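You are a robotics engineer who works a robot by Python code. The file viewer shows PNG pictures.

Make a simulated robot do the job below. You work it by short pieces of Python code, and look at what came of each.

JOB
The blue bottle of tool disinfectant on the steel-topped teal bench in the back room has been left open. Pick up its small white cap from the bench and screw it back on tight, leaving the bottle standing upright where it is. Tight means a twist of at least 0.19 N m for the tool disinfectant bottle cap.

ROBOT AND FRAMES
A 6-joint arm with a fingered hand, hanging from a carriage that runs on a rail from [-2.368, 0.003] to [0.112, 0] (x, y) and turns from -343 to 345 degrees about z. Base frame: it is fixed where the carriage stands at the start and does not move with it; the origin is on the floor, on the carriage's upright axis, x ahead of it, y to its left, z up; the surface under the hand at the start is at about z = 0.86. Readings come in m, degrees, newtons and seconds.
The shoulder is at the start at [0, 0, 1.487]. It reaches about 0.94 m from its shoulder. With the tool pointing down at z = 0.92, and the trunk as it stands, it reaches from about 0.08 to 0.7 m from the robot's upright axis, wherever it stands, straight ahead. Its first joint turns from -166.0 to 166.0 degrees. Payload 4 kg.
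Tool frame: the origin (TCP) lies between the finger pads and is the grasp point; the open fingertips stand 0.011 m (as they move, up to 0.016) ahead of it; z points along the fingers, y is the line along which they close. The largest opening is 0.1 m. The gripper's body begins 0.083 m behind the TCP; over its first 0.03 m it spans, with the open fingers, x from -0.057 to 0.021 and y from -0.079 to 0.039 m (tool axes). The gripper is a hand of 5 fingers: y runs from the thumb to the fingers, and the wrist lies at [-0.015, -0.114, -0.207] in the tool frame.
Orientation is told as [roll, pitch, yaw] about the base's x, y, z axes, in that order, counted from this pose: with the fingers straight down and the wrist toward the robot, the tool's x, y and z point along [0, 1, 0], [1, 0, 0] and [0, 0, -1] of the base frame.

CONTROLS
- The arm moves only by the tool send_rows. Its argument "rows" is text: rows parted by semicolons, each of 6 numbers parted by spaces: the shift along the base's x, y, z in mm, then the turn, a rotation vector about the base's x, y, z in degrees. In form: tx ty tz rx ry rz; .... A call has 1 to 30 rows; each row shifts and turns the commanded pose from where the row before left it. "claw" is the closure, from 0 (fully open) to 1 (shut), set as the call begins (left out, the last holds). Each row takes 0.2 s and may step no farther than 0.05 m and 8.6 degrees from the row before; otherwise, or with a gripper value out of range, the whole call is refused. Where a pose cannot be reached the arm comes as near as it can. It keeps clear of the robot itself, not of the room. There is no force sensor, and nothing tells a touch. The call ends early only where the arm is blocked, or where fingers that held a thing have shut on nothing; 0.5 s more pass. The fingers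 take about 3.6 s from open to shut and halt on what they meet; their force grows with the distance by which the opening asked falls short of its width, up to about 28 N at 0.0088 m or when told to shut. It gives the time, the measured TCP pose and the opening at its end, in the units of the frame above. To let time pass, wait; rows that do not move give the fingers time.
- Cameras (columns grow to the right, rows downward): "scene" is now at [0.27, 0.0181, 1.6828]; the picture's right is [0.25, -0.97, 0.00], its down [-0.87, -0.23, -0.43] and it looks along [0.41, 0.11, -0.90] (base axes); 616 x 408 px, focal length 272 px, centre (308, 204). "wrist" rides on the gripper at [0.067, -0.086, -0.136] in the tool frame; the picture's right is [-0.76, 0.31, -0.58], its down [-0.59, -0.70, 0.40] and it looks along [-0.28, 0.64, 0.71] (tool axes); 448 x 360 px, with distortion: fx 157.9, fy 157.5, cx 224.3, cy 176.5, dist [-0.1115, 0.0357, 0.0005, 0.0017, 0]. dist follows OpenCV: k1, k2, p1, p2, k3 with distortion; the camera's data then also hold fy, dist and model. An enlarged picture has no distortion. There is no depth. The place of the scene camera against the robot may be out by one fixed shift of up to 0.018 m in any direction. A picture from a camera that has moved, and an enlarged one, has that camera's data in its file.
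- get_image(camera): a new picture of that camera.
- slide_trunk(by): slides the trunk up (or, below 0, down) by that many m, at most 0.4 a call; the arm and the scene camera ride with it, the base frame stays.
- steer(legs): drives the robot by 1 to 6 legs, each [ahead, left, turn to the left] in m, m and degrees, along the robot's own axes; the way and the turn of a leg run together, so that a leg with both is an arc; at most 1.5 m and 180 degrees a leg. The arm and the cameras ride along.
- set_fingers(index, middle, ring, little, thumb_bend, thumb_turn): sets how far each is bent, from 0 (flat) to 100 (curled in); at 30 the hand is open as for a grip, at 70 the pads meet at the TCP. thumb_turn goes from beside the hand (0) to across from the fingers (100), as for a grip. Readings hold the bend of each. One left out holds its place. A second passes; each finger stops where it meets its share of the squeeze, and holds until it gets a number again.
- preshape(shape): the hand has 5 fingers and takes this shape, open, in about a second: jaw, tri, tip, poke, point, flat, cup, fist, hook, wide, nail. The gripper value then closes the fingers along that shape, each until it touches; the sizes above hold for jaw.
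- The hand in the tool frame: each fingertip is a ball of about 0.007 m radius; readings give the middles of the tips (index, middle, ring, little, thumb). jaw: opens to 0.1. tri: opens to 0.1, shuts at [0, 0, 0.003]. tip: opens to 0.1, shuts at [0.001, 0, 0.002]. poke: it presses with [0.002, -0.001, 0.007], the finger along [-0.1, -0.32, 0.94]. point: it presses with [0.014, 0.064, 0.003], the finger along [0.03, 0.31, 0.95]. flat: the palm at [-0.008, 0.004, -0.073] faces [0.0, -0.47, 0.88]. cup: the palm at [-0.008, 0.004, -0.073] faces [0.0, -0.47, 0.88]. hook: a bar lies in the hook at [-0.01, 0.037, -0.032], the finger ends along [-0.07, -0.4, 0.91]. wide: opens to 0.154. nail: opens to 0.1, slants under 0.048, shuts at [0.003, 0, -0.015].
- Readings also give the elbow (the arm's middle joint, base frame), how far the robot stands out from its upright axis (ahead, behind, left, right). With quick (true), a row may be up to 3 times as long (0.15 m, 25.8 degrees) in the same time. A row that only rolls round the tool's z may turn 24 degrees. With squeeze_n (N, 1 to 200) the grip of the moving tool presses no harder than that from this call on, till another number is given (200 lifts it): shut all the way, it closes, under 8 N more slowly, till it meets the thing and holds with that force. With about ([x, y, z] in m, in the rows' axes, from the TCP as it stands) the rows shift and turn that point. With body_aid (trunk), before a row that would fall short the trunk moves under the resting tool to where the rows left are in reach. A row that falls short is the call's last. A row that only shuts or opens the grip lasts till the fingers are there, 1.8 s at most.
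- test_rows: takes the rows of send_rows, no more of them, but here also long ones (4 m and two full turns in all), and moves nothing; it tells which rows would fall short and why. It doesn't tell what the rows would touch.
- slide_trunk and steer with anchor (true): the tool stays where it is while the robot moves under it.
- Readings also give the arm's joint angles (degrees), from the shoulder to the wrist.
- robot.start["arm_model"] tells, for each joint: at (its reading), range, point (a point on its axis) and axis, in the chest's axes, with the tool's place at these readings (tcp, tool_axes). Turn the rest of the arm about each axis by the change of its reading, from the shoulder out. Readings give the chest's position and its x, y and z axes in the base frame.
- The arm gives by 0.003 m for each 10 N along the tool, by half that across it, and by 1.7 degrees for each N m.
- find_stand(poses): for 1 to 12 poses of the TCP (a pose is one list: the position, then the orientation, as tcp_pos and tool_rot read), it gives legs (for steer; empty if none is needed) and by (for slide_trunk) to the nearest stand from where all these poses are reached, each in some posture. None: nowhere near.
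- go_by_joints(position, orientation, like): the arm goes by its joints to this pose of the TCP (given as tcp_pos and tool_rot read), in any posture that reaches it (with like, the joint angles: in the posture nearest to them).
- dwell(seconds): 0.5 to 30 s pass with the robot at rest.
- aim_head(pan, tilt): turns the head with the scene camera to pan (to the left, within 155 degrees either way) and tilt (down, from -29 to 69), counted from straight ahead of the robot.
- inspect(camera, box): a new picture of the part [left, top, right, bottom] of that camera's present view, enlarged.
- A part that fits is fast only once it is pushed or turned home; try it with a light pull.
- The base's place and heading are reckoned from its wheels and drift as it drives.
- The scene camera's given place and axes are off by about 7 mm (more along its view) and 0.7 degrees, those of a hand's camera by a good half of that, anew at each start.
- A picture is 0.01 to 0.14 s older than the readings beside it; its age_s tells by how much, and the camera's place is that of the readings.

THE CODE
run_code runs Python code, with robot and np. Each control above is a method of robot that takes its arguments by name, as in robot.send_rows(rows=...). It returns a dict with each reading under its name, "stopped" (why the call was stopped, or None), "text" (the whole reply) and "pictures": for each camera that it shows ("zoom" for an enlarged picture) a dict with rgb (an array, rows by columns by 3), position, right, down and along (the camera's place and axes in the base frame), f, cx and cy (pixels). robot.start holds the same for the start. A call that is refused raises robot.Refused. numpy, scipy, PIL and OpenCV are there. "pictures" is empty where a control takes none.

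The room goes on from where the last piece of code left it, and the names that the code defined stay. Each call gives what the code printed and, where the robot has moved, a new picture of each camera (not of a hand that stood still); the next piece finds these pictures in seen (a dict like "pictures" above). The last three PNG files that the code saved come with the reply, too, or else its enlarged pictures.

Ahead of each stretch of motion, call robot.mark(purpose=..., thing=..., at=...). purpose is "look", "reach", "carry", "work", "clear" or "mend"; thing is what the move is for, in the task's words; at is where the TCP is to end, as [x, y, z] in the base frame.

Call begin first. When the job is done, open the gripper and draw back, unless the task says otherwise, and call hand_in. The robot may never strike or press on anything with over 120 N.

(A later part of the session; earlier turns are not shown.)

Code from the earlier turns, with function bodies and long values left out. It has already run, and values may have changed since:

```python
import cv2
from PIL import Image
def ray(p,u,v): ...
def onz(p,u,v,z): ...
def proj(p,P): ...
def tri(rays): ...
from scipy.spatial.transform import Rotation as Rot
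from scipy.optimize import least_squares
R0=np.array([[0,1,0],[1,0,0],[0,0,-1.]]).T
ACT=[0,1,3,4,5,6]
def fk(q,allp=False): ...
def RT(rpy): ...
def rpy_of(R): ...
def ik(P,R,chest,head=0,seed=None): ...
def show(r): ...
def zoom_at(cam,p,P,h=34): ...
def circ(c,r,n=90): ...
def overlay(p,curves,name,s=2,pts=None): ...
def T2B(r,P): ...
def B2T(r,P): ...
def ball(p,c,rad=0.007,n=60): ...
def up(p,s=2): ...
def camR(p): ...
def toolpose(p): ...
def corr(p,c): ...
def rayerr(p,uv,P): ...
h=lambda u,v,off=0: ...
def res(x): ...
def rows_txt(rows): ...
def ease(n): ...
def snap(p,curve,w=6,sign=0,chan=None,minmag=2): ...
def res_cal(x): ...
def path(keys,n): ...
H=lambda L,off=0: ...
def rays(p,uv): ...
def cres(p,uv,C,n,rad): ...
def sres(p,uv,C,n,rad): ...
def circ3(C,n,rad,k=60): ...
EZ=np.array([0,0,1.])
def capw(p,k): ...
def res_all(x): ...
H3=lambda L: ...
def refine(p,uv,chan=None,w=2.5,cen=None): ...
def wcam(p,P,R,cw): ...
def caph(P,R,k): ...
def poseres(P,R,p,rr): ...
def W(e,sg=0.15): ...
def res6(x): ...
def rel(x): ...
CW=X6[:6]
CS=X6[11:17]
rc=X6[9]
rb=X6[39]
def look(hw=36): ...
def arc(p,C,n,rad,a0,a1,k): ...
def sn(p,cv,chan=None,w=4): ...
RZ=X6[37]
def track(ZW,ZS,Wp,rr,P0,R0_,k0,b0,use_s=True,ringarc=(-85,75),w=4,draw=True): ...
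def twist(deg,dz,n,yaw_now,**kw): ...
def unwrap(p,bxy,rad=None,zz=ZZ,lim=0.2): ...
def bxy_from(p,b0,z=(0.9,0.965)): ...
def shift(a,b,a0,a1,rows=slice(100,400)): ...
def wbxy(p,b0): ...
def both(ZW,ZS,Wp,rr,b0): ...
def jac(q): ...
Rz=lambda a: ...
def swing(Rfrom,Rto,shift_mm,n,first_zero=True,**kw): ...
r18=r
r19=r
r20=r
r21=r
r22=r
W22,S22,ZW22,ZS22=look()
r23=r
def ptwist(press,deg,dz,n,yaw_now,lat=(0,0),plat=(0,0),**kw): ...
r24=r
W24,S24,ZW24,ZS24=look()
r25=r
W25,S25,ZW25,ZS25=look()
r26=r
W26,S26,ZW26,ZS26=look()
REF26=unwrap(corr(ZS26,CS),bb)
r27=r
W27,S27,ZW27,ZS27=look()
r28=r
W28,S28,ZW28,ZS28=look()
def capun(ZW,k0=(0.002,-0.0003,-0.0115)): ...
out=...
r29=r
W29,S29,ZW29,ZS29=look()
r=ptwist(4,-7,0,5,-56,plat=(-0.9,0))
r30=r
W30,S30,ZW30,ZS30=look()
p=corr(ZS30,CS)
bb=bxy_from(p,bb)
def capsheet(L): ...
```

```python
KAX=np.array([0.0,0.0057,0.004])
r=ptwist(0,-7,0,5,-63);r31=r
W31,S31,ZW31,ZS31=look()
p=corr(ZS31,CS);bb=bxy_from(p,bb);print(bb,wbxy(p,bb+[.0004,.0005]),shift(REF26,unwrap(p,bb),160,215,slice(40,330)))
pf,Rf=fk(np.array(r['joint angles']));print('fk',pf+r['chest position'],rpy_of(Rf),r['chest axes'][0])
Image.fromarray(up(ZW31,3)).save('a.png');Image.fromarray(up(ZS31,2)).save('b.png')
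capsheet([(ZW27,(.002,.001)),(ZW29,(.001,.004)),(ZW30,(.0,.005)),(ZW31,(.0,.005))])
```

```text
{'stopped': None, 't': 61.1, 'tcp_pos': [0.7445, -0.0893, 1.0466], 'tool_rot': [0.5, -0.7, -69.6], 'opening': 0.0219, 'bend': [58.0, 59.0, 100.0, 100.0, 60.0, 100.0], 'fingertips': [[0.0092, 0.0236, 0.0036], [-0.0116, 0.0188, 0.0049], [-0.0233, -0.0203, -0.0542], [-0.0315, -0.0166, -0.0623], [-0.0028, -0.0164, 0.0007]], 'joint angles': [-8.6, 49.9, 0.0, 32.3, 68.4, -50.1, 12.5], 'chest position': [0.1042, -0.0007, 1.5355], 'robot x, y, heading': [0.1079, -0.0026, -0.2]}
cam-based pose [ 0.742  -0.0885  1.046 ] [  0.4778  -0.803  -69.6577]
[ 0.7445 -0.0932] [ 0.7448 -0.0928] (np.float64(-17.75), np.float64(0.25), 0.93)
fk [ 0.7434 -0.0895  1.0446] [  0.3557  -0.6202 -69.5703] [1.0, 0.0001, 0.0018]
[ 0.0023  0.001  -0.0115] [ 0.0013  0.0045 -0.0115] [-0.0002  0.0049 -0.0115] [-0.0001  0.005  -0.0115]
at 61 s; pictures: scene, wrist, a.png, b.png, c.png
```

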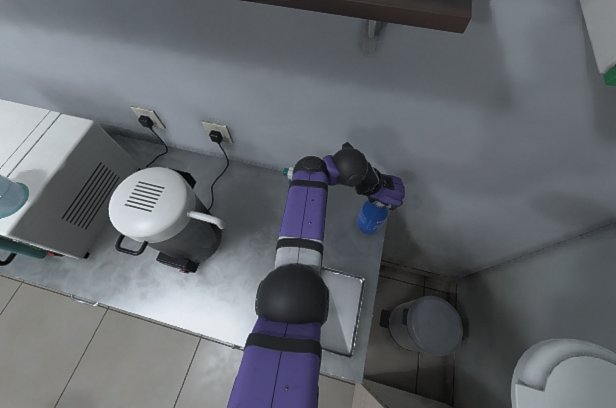

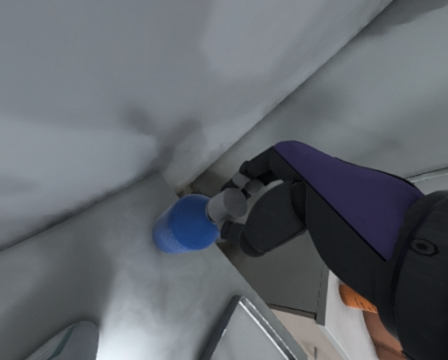

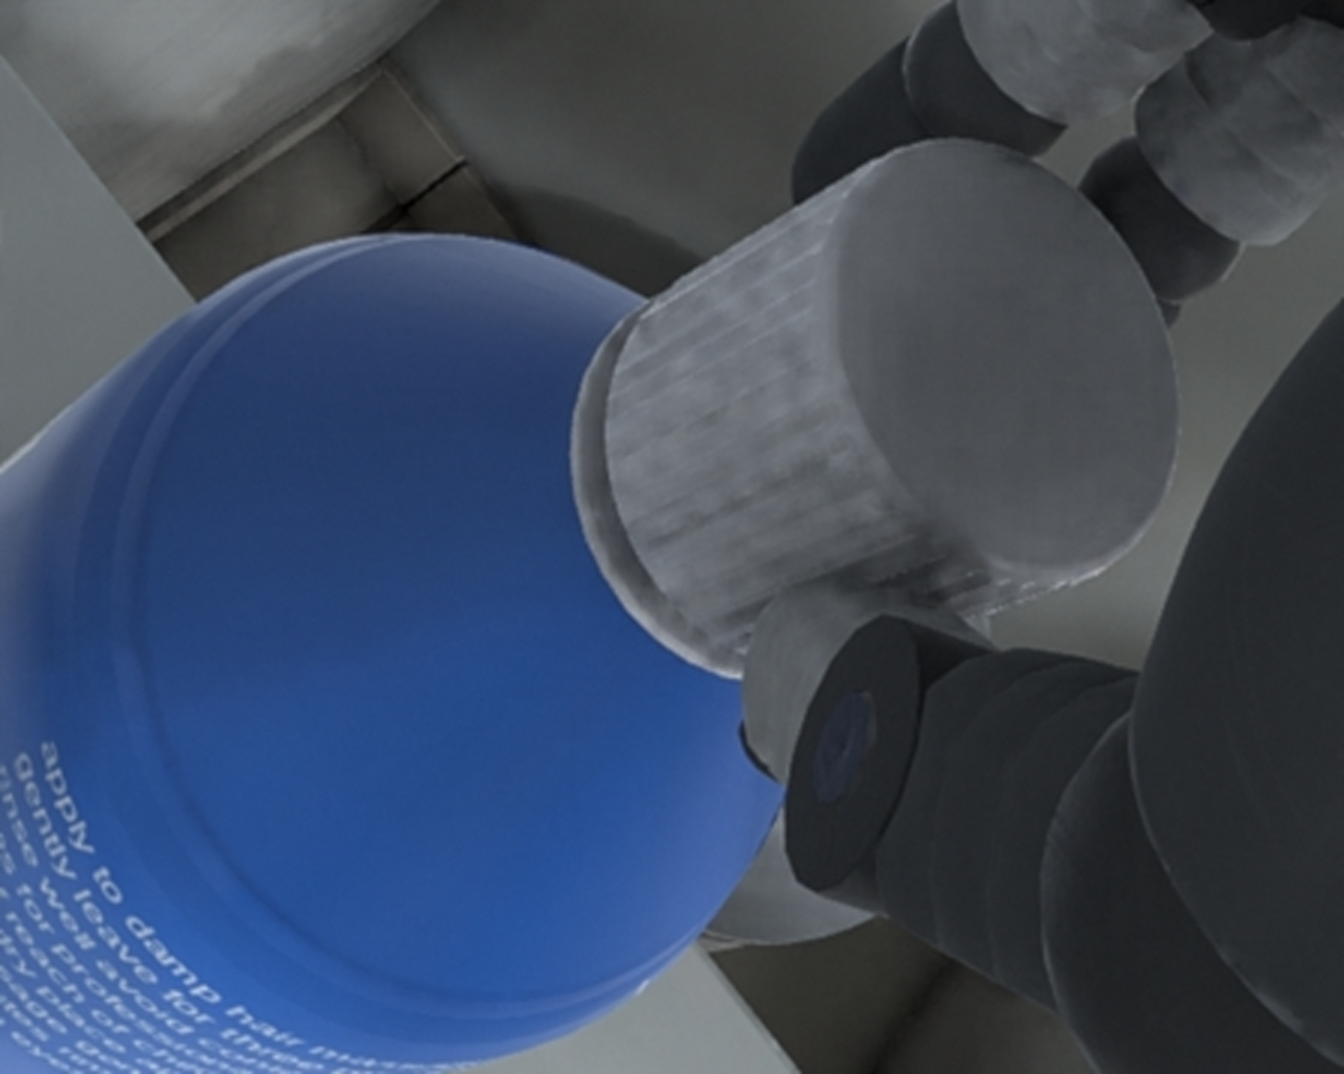

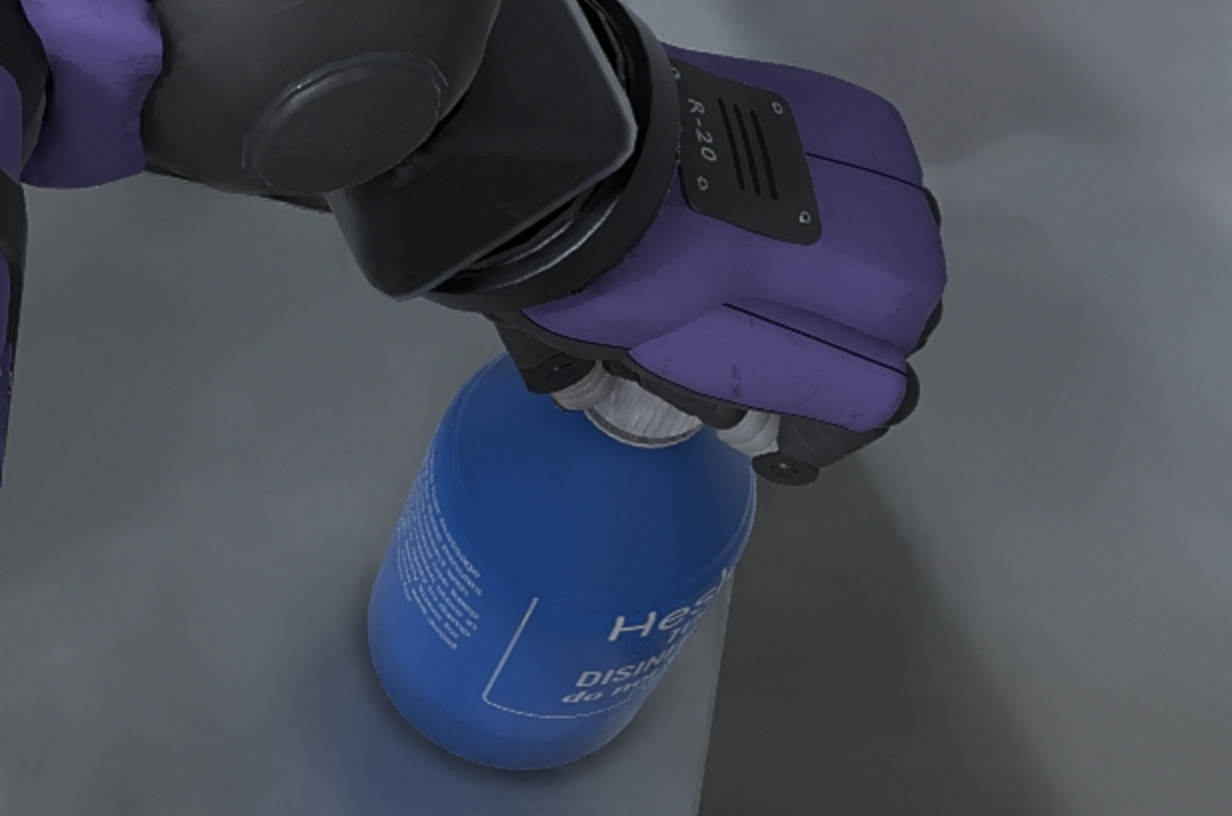

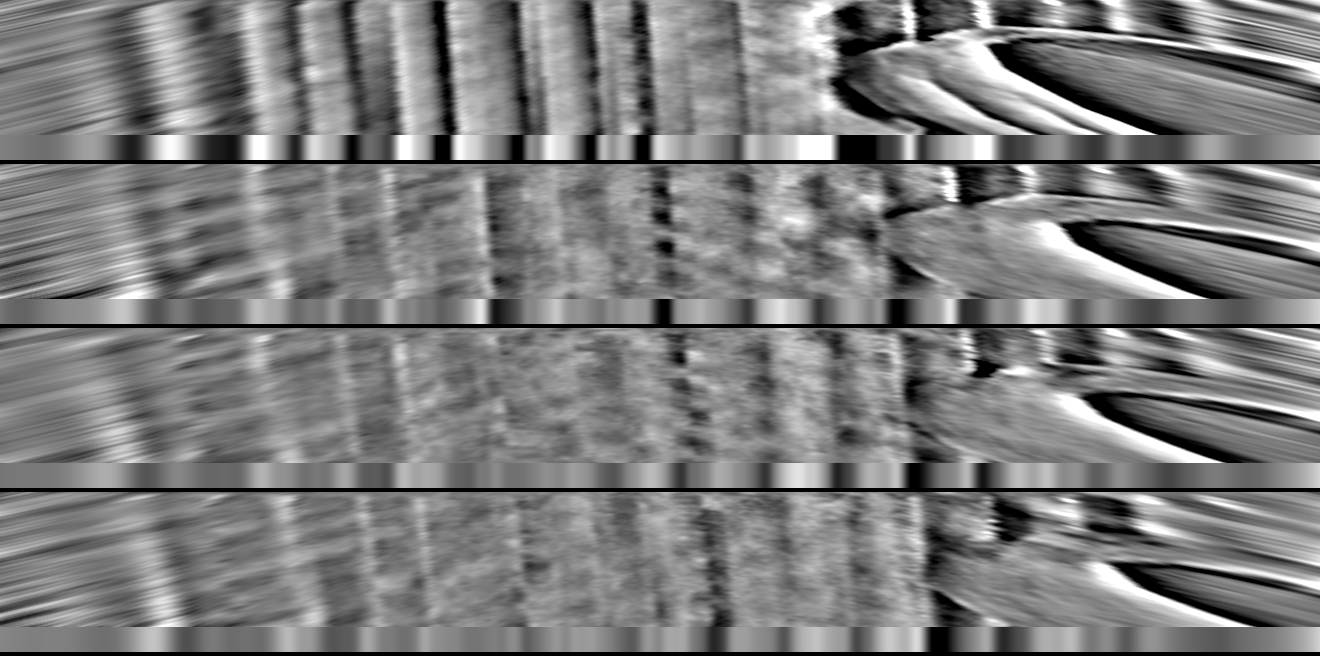

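```python
def step(c,yaw,d,deg,k):
    k=np.array(k);a=Rz(yaw).as_matrix()@R0@k;b=Rz(yaw+deg).as_matrix()@R0@k
    return c+a-b+np.array(d)/1000,yaw+deg
CH=np.array([0.1027,-0.0004,1.5348])
def seq(base,steps):
    c=np.mean([fk(np.array(b['joint angles']))[0] for b in base],0)+CH;yaw=47;out=[]
    for nm,rr,d,deg,k in steps:
        c,yaw=step(c,yaw,d,deg,k);out.append((nm,rr,c.copy(),yaw,np.array(k)))
    return out
k2=[-.0003,-.004,.004];k3=[.0018,.0021,.004]
ST=seq([r18],[('18',r18,[0,0,0],0,k2),('19',r19,[0,0,-5.4],-32,k2),('20',r20,[0,0,-.6],-55,k2),('21',r21,[-.6,0,-.2],-30,k2)])+\
   seq([r22,r23],[('23',r23,[0,0,0],0,k2),('24',r24,[-2.7,-.5,-6.1],-14,[.0003,-.0022,.004]),('25',r25,[0,0,-.2],-15,k3),('26',r26,[-.6,0,-2.2],-56,k3),('27',r27,[-1.2,0,-5],0,k3),('28',r28,[0,0,0],-10,k3),('29',r29,[-.2,0,-1],-8,k3),('30',r30,[-.9,0,-4],-7,[.001,.0053,.004]),('31',r31,[0,0,0],-7,[0,.0057,.004])])
for nm,rr,c,yaw,k in ST:
    q=np.array(rr['joint angles']);qc,e=ik(c,RT([0,0,yaw]),CH,0,q);J=jac(q);Ji=np.linalg.inv(J)
    dq=(q-qc)[ACT];dx=J@np.radians(dq)
    A=np.c_[np.degrees(Ji[:,2])/1000,Ji[:,5],np.eye(6)[:,[1,2,4]]]
    sol=np.linalg.lstsq(np.r_[A/0.08,[[0,0,0.6/.1,-1/.1,0]],[[0,0,1/.3,0,-1/.3]]],np.r_[dq/0.08,0,0],rcond=None)[0]
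    print(nm,yaw,'dx mm',(dx[:3]*1000).round(1),'drot',np.degrees(dx[3:]).round(2),'dq',dq.round(1),'| dz,dyaw,f2,f4,f6',sol.round(2))
```

```text
18 47 dx mm [-0.  0.  0.] drot [-0.23 -0.06 -0.21] dq [-0.1 -0.5  1.  -0.1 -0.3  0.5] | dz,dyaw,f2,f4,f6 [-0.35 -0.47  0.    0.12 -0.19]
19 15 dx mm [2.3 0.8 3.8] drot [-0.22 -0.25 -0.08] dq [-0.2  0.2  0.4  0.3 -0.3  0. ] | dz,dyaw,f2,f4,f6 [ 0.16 -0.3   0.24  0.14 -0.13]
20 -40 dx mm [1.3 1.1 3. ] drot [ 0.08 -0.02 -0.17] dq [-0.2  0.4 -0.1  0.6 -0.2 -0.4] | dz,dyaw,f2,f4,f6 [ 1.5  -0.33  0.15 -0.01 -0.12]
21 -70 dx mm [2.4 0.6 3.6] drot [ 0.11 -0.11 -0.09] dq [-0.   0.6 -0.4  0.  -0.1  0.1] | dz,dyaw,f2,f4,f6 [ 0.75 -0.3   0.25  0.01 -0.08]
23 47 dx mm [-0.2  0.1 -0.2] drot [-0.14 -0.32 -0.32] dq [ 0.  -0.9  1.9 -0.3 -0.2  0.8] | dz,dyaw,f2,f4,f6 [ 0.02 -0.72 -0.1   0.2   0.03]
24 33 dx mm [2.3 0.1 5.4] drot [-0.22 -0.6  -0.08] dq [-0.1 -0.1  1.2 -0.3 -0.2  0.6] | dz,dyaw,f2,f4,f6 [ 1.98 -0.4   0.14  0.29  0.12]
25 18 dx mm [1.6 0.3 4.5] drot [-0.24 -0.64  0.26] dq [-0.  -0.1  0.8 -0.3  0.   0.1] | dz,dyaw,f2,f4,f6 [ 1.25 -0.1   0.06  0.34  0.17]
26 -38 dx mm [ 0.9 -0.4  5.6] drot [-0.23 -0.51  0.22] dq [-0.1 -0.1  1.   0.6 -0.1 -0.9] | dz,dyaw,f2,f4,f6 [ 3.99  0.34 -0.03  0.2   0.39]
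27 -38 dx mm [ 2.6 -0.2  9.7] drot [-0.28 -0.56  0.26] dq [-0.1  0.3  1.   1.2 -0.3 -1.6] | dz,dyaw,f2,f4,f6 [6.47 0.23 0.15 0.14 0.4 ]
28 -48 dx mm [ 2.3 -1.  10.1] drot [-0.09 -0.35  0.06] dq [-0.   0.5  1.   1.5 -0.5 -1.8] | dz,dyaw,f2,f4,f6 [6.95 0.12 0.21 0.08 0.13]
29 -56 dx mm [2.7 0.6 9.9] drot [-0.27 -0.51  0.54] dq [-0.1  0.2  1.5  1.2 -0.2 -2. ] | dz,dyaw,f2,f4,f6 [6.64 0.44 0.17 0.14 0.35]
30 -63 dx mm [ 4.8  0.4 12.7] drot [-0.47 -0.64  0.22] dq [-0.2  0.6  1.   1.5  0.1 -1.9] | dz,dyaw,f2,f4,f6 [ 7.3  -0.1   0.35  0.1   0.56]
31 -70 dx mm [ 5.1 -0.3 12.3] drot [-0.45 -0.54  0.42] dq [-0.1  0.5  1.2  1.4  0.1 -2.1] | dz,dyaw,f2,f4,f6 [ 6.64 -0.01  0.41  0.04  0.55]
at 61 s; pictures: none, as the robot has not moved
```

```python
robot.mark(purpose='mend',thing='blue bottle of tool disinfectant',at=[0.735,-0.093,1.047])
r=robot.send_rows(rows=rows_txt([[5.5*e,-0.3*e,14.5*e,0,0,0] for e in ease(6)]));show(r);r32=r
W32,S32,ZW32,ZS32=look()
p=corr(ZS32,CS);bb=bxy_from(p,bb);print(bb,wbxy(p,bb+[.0004,.0005]),shift(REF26,unwrap(p,bb),165,215,slice(40,330)))
pf,Rf=fk(np.array(r['joint angles']));print('fk',pf+r['chest position'],rpy_of(Rf),r['chest axes'][0])
Image.fromarray(up(ZW32,3)).save('a.png');Image.fromarray(up(ZS32,2)).save('b.png')
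capsheet([(ZW27,(.002,.001)),(ZW30,(.0,.005)),(ZW31,(.0,.005)),(ZW32,(.0,.005))])
```

```text
{'stopped': None, 't': 63.0, 'tcp_pos': [0.7405, -0.0891, 1.049], 'tool_rot': [-0.2, -0.2, -70.0], 'opening': 0.02, 'bend': [56.0, 63.0, 100.0, 100.0, 62.0, 100.0], 'fingertips': [[0.0085, 0.0255, 0.0039], [-0.0082, 0.015, 0.0047], [-0.0234, -0.0194, -0.0545], [-0.0317, -0.0173, -0.0634], [-0.0002, -0.0144, 0.0009]], 'joint angles': [-8.5, 50.9, 0.0, 31.1, 69.2, -50.6, 12.0], 'chest position': [0.103, -0.0001, 1.5357], 'robot x, y, heading': [0.1079, -0.0026, -0.2]}
cam-based pose [ 0.7407 -0.0876  1.0493] [ -0.2019  -0.201  -70.1137]
[ 0.7482 -0.0934] [ 0.7491 -0.0917] (np.float64(-21.0), np.float64(-1.0), 0.9)
fk [ 0.741  -0.0898  1.0484] [ -0.2503  -0.1993 -70.1252] [1.0, -0.0001, 0.0]
[ 0.0023  0.001  -0.0115] [-0.0002  0.0049 -0.0115] [-0.0001  0.005  -0.0115] [ 0.0084  0.0044 -0.0115]
at 63 s; pictures: scene, wrist, a.png, b.png, c.png
```

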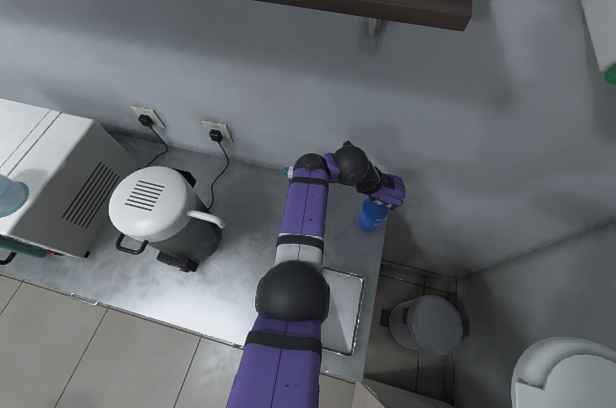

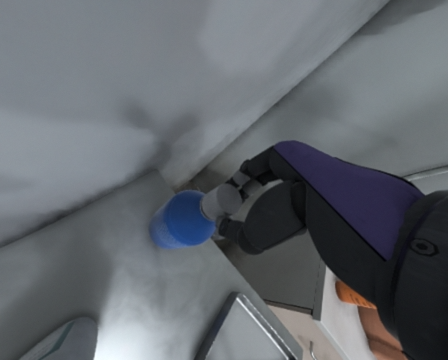

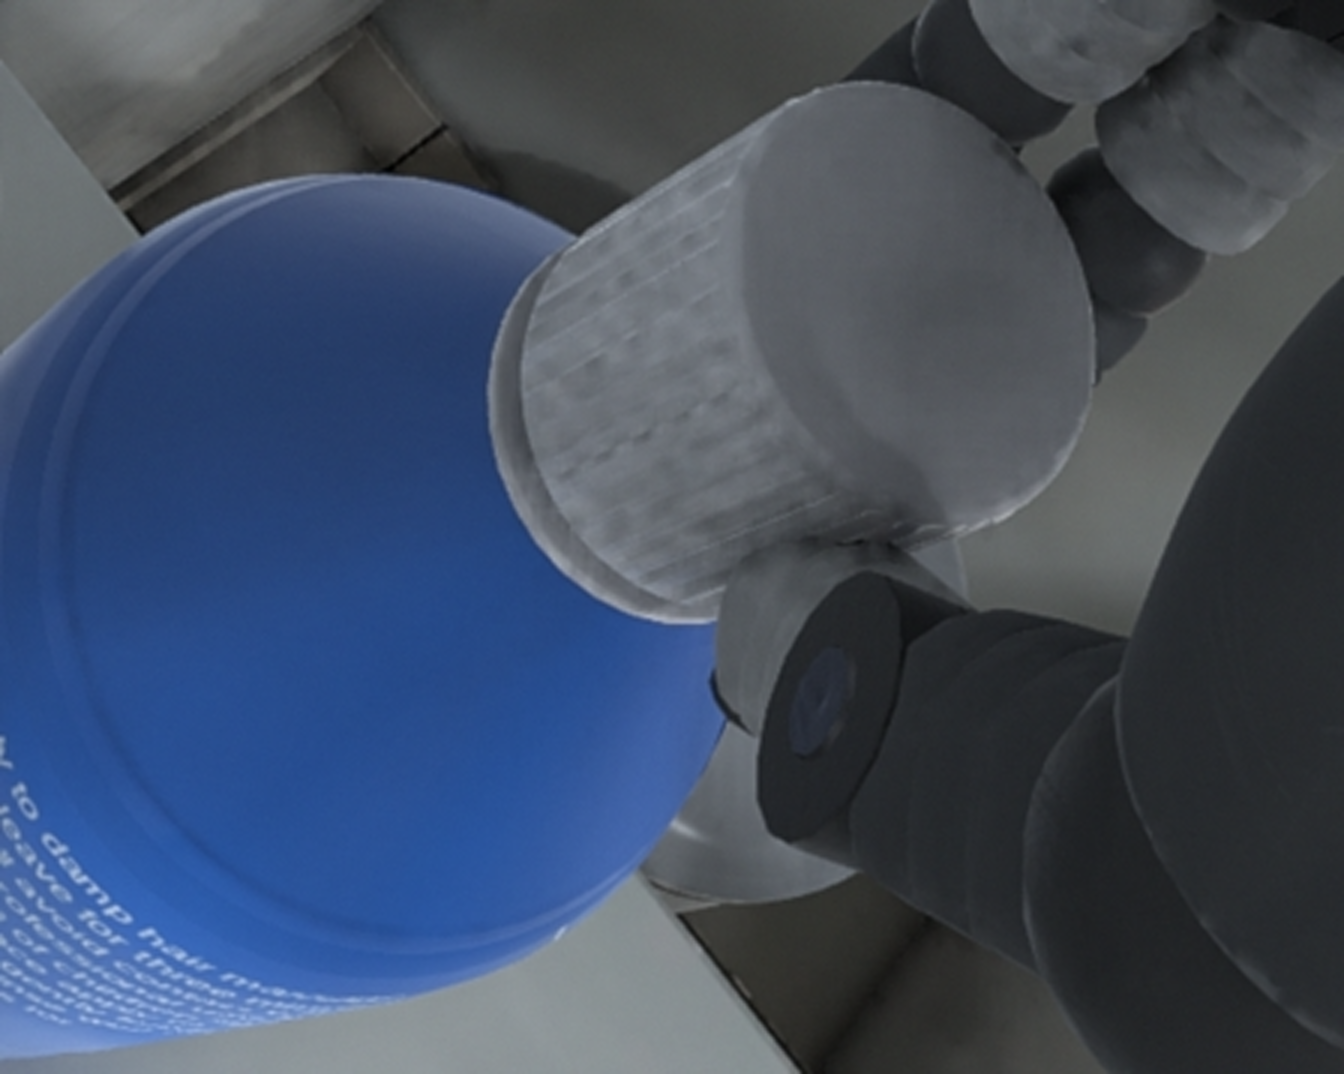

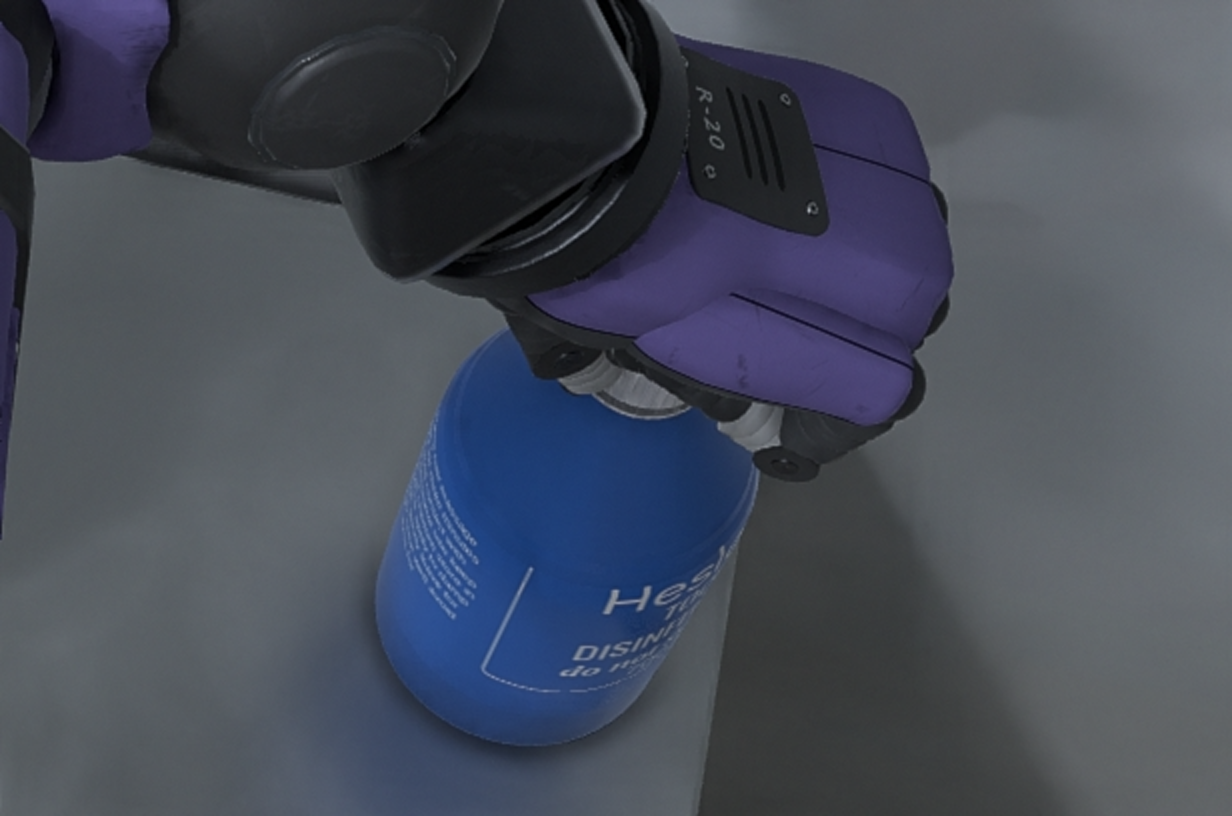

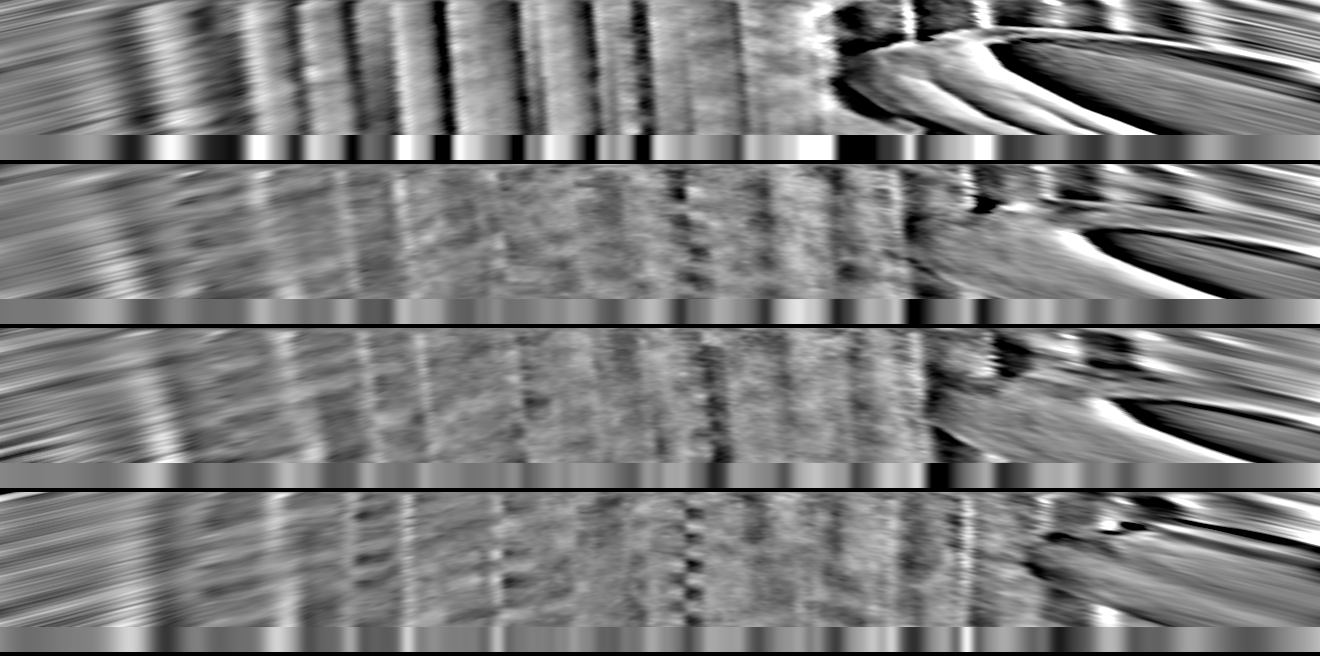

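```python
r=robot.send_rows(rows='0 0 -2.5 0 0 0; 0 0 0 0 0 0; 0 0 0 0 0 0; 0 0 0 0 0 0; 0 0 0 0 0 0',claw=0.54);show(r);r33=r
W33,S33,ZW33,ZS33=look()
p=corr(ZS33,CS);bb=bxy_from(p,[0.75,-0.092]);bb=bxy_from(p,bb);print(bb,wbxy(p,bb+[.0004,.0005]),shift(REF26,unwrap(p,bb),165,215,slice(40,330)))
pf,Rf=fk(np.array(r['joint angles']));print('fk',pf+r['chest position'],rpy_of(Rf),r['chest axes'][0])
Image.fromarray(up(ZW33,3)).save('a.png');Image.fromarray(up(ZS33,2)).save('b.png')
```

```text
{'stopped': None, 't': 64.5, 'tcp_pos': [0.7419, -0.0877, 1.0467], 'tool_rot': [-0.3, 0.0, -70.1], 'opening': 0.0479, 'bend': [51.0, 51.0, 94.0, 96.0, 50.0, 100.0], 'fingertips': [[0.0092, 0.0302, 0.0041], [-0.0096, 0.0307, 0.004], [-0.023, -0.0167, -0.0417], [-0.0333, -0.0162, -0.0489], [0.0001, -0.0314, 0.003]], 'joint angles': [-8.5, 50.8, 0.0, 30.8, 68.5, -50.6, 12.8], 'chest position': [0.103, 0.0, 1.5358], 'robot x, y, heading': [0.1079, -0.0026, -0.2]}
cam-based pose [ 0.7403 -0.0885  1.0454] [ -0.083   -0.1069 -70.1045]
[ 0.7481 -0.0905] [ 0.7483 -0.0903] (np.float64(-14.5), np.float64(0.5), 0.93)
fk [ 0.7412 -0.0886  1.0456] [ -0.14    -0.0246 -70.0705] [1.0, 0.0, 0.0]
at 65 s; pictures: scene, wrist, a.png, b.png
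```

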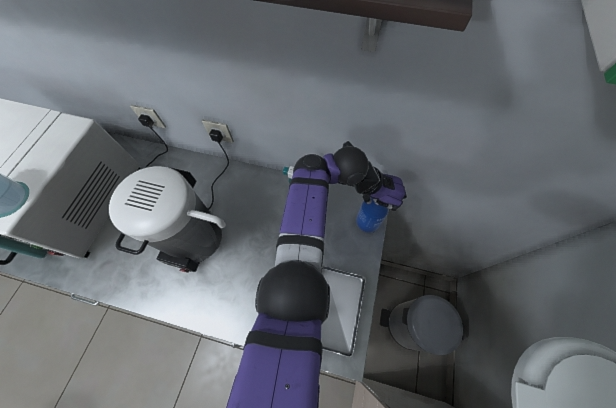

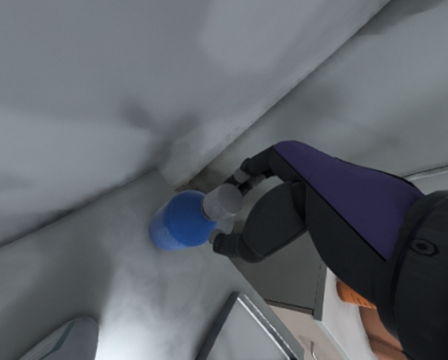

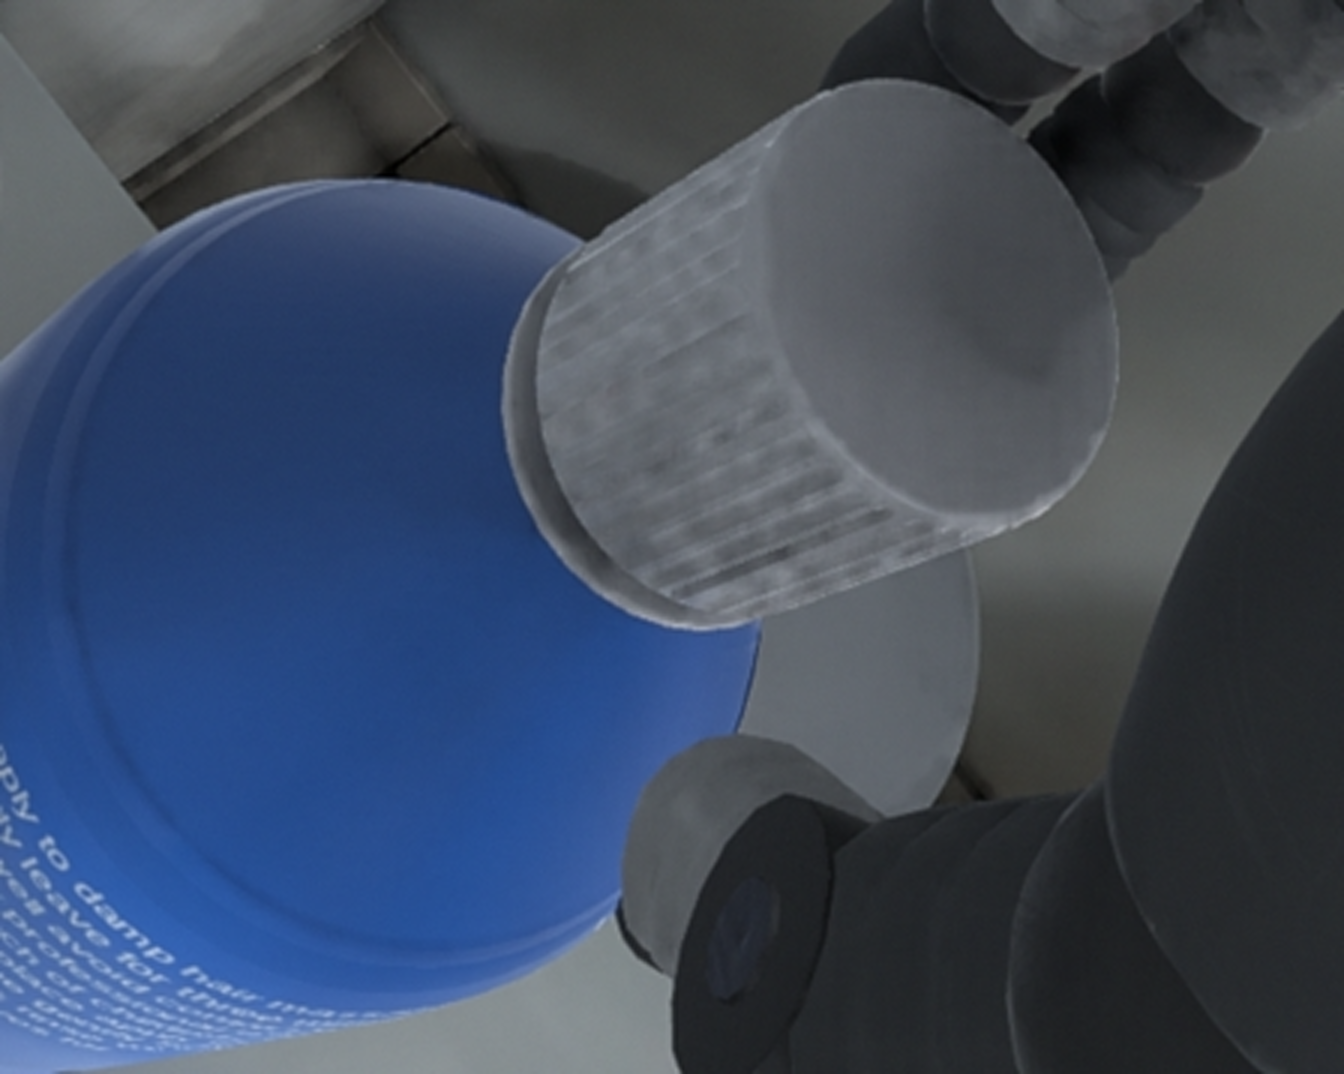

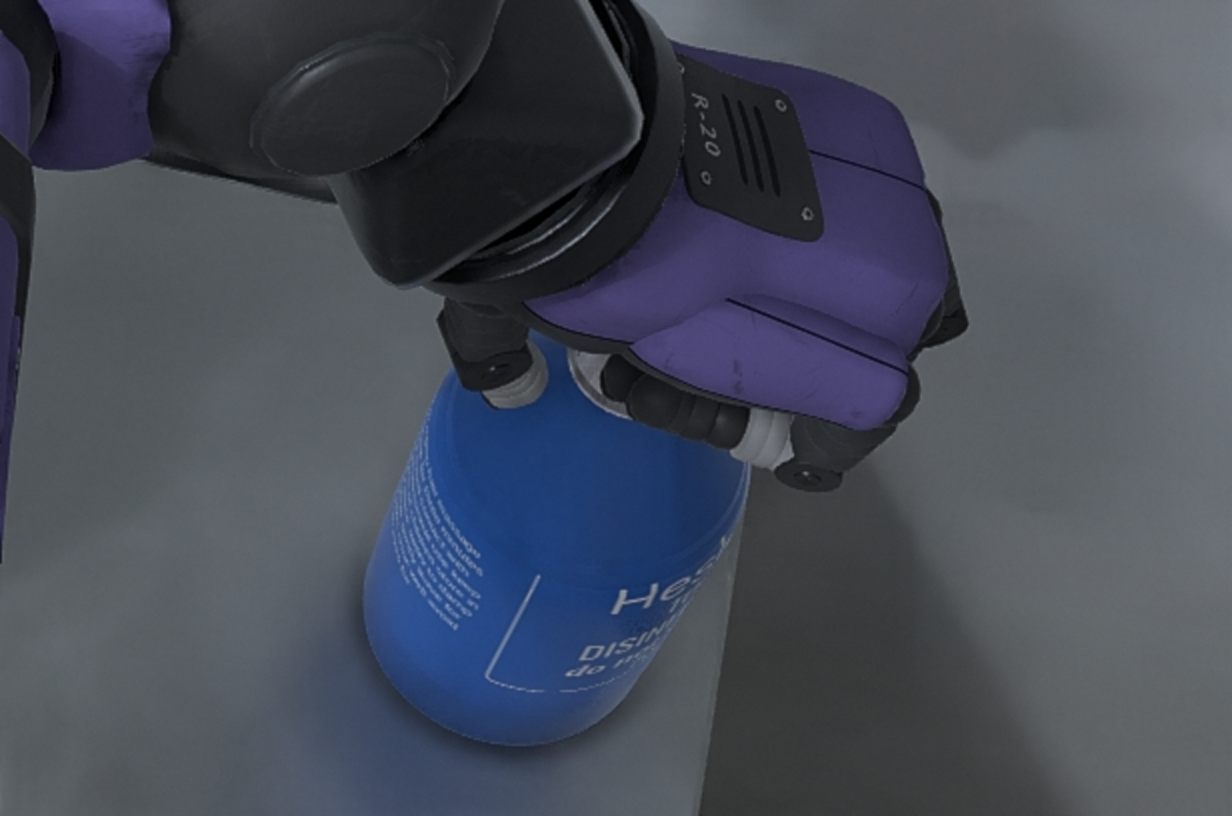

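```python
def intool(ZW,Wp,rr,g):
    pf,Rf=fk(np.array(rr['joint angles']))
    P=(toolpose(Wp)[0]+np.array(rr['tcp_pos'])+pf+rr['chest position']+[0,0,.001])/3;R=Rot.from_matrix([toolpose(Wp)[1],RT(rr['tool_rot'])]).mean().as_matrix()
    pw=wcam(ZW,P,R,CW);bw=wbxy(pw,(P+R@[*g,0.02])[:2]);return (np.r_[bw,RZ]-P)@R,P,R
k,P,R=intool(ZW33,W33,r33,(0.007,0.002));print(k,P)
d_w=R@np.array([k[0]-0.0003,k[1]+0.0040,0])
d_s=np.r_[np.array([0.7483,-0.0903])+[0.0012,0.001]-(R@[0.0003,-0.0020,0])[:2]-P[:2],0]
print(d_w,d_s)
d=(d_w+d_s)/2*1000;d[2]=(1.0525-P[2])*1000
assert np.linalg.norm(d_w-d_s)<0.003
r=robot.send_rows(rows=rows_txt([[*(d*e),0,0,0] for e in ease(3)]));show(r);r34=r
W34,S34,ZW34,ZS34=look();print(intool(ZW34,W34,r34,(0.0003,-0.004))[:2])
Image.fromarray(up(ZW34,3)).save('a.png');Image.fromarray(up(ZS34,2)).save('b.png')
```

```text
[0.0096 0.0012 0.0172] [ 0.7411 -0.0883  1.0462]
[ 0.0105 -0.0017 -0.    ] [ 0.0088 -0.003   0.    ]
{'stopped': None, 't': 65.5, 'tcp_pos': [0.7502, -0.0908, 1.0522], 'tool_rot': [-0.3, -0.1, -70.1], 'opening': 0.0475, 'bend': [51.0, 51.0, 94.0, 96.0, 51.0, 100.0], 'fingertips': [[0.0092, 0.0302, 0.0041], [-0.0096, 0.0307, 0.004], [-0.0225, -0.0171, -0.0414], [-0.0333, -0.0162, -0.0489], [0.0001, -0.0314, 0.003]], 'joint angles': [-8.0, 53.8, 0.0, 25.7, 65.8, -49.7, 15.7], 'chest position': [0.103, 0.0, 1.5358], 'robot x, y, heading': [0.1079, -0.0026, -0.2]}
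cam-based pose [ 0.7506 -0.0898  1.0518] [ -0.1002  -0.0786 -70.0557]
(array([ 0.0006, -0.0043,  0.0233]), array([ 0.7508, -0.0905,  1.0523]))
at 66 s; pictures: scene, wrist, a.png, b.png
```

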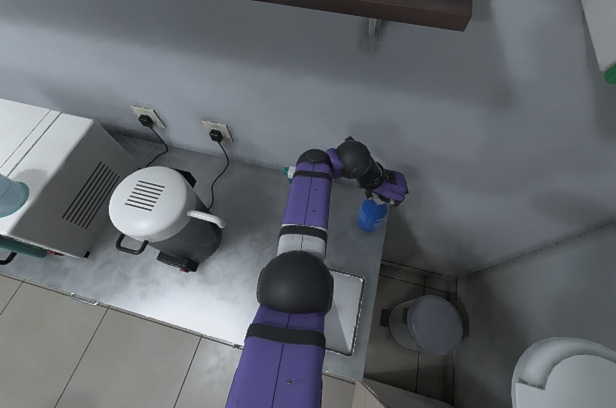

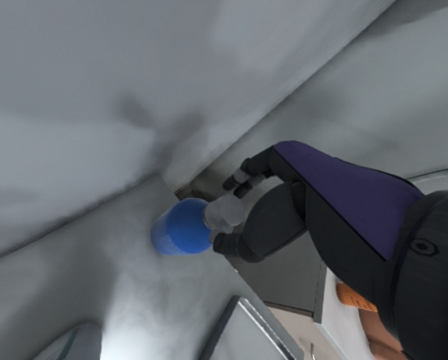

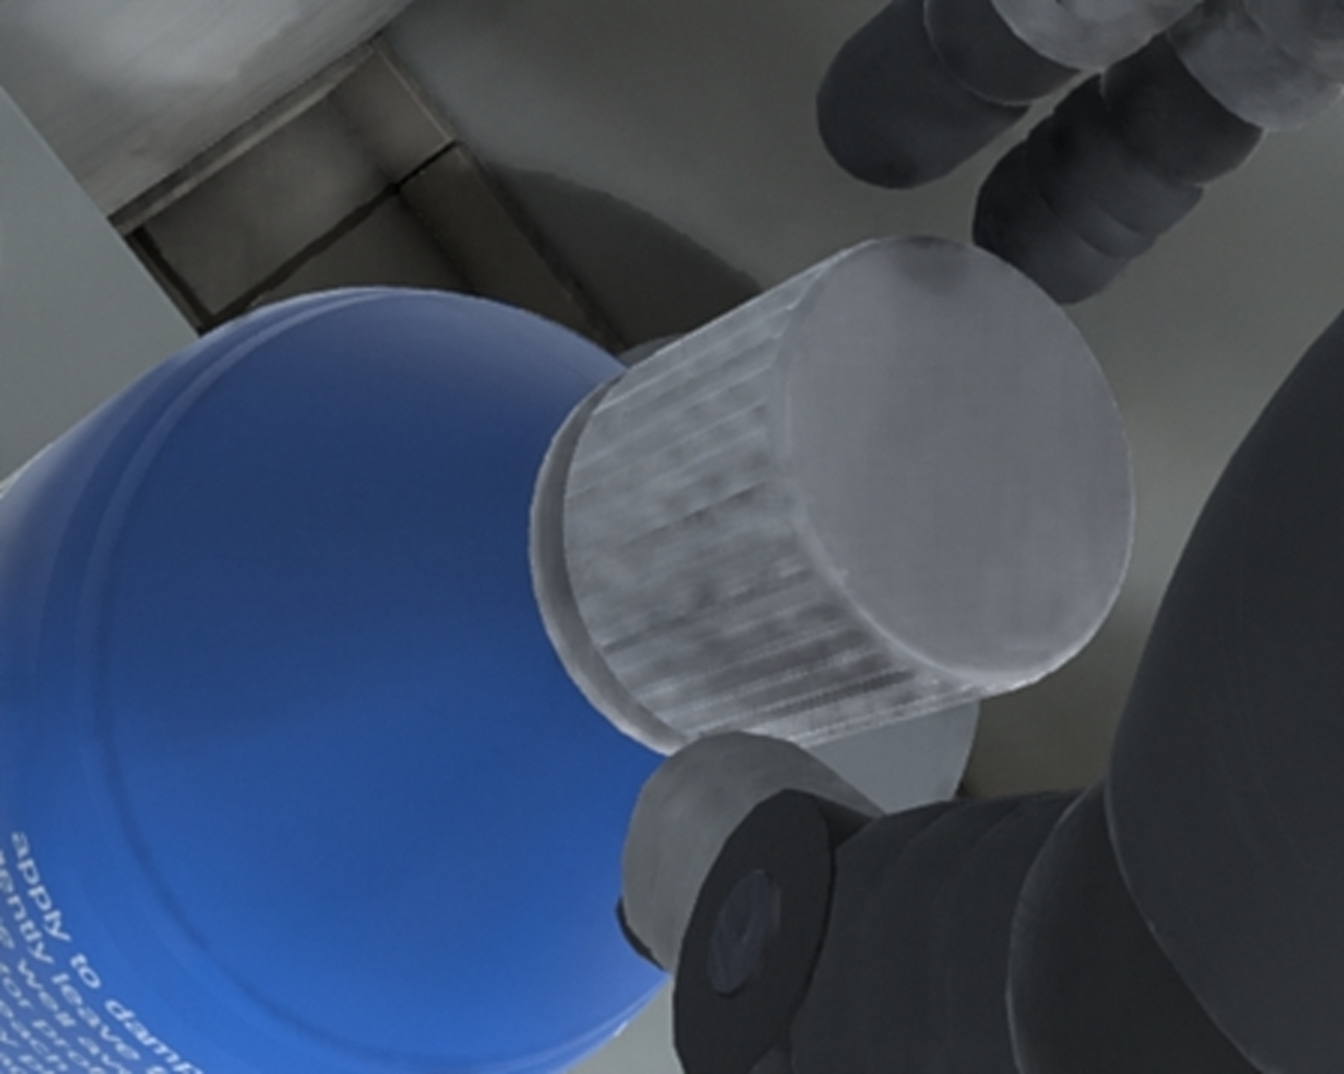

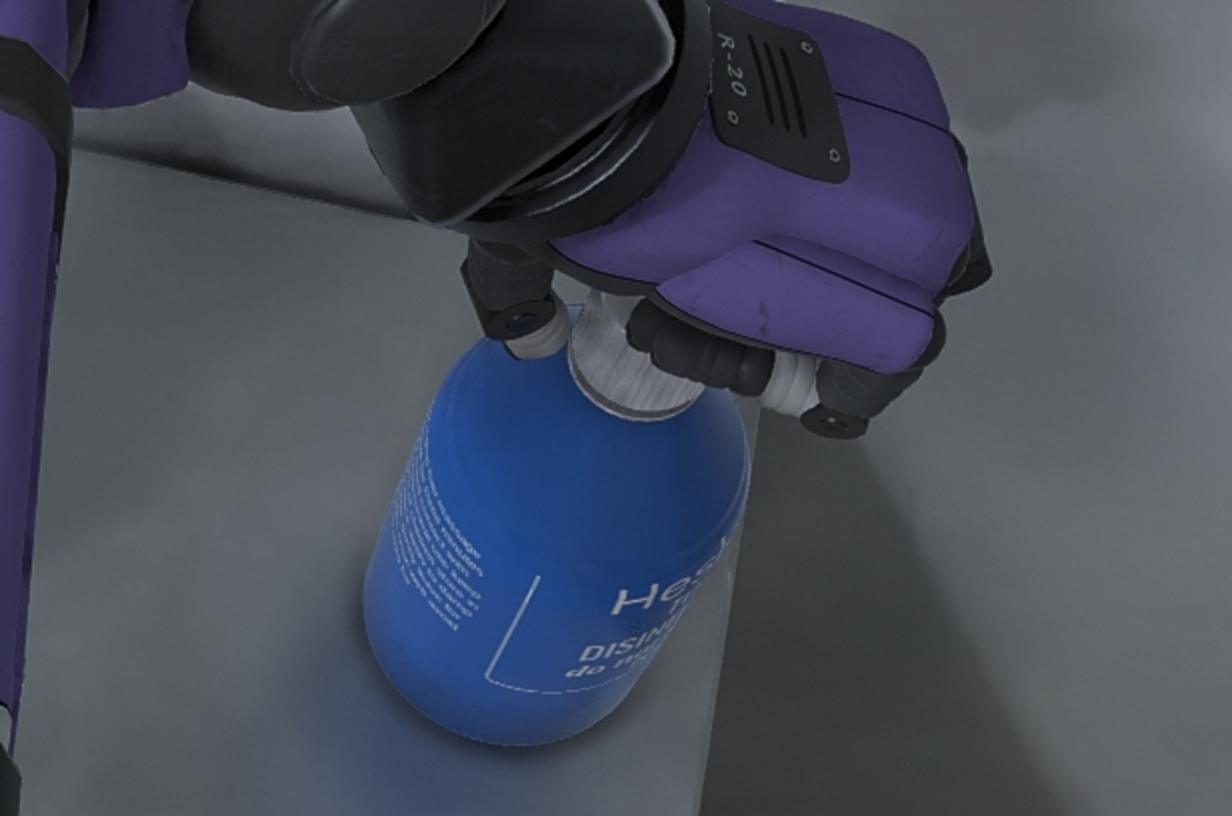

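```python
r=robot.send_rows(rows='0.3 1.4 0 0 0 0'+'; 0 0 0 0 0 0'*6,claw=1.0,squeeze_n=15);show(r);r35=r
W35,S35,ZW35,ZS35=look();print(intool(ZW35,W35,r35,(0.0,-0.003))[:2])
p=corr(ZS35,CS);bb=bxy_from(p,bb);print(bb,wbxy(p,bb+[.0004,.0005]),shift(REF26,unwrap(p,bb),165,215,slice(40,330)))
Image.fromarray(up(ZW35,3)).save('a.png');Image.fromarray(up(ZS35,2)).save('b.png')
```

```text
{'stopped': None, 't': 67.4, 'tcp_pos': [0.7519, -0.0899, 1.0523], 'tool_rot': [-0.3, -0.1, -70.0], 'opening': 0.0251, 'bend': [62.0, 61.0, 98.0, 100.0, 59.0, 100.0], 'fingertips': [[0.0085, 0.017, 0.0034], [-0.0088, 0.018, 0.0046], [-0.0228, -0.0189, -0.0468], [-0.0313, -0.0178, -0.0578], [0.0002, -0.0214, 0.0028]], 'joint angles': [-8.1, 54.1, 0.0, 25.1, 65.5, -49.5, 16.1], 'chest position': [0.103, 0.0, 1.5358], 'robot x, y, heading': [0.1079, -0.0026, -0.2]}
cam-based pose [ 0.7519 -0.0899  1.053 ] [ -0.1045  -0.1368 -70.046 ]
(array([-0.0009, -0.003 ,  0.0238]), array([ 0.7521, -0.0899,  1.0528]))
[ 0.748  -0.0907] [ 0.7483 -0.0903] (np.float64(-14.75), np.float64(0.5), 0.94)
at 67 s; pictures: scene, wrist, a.png, b.png
```

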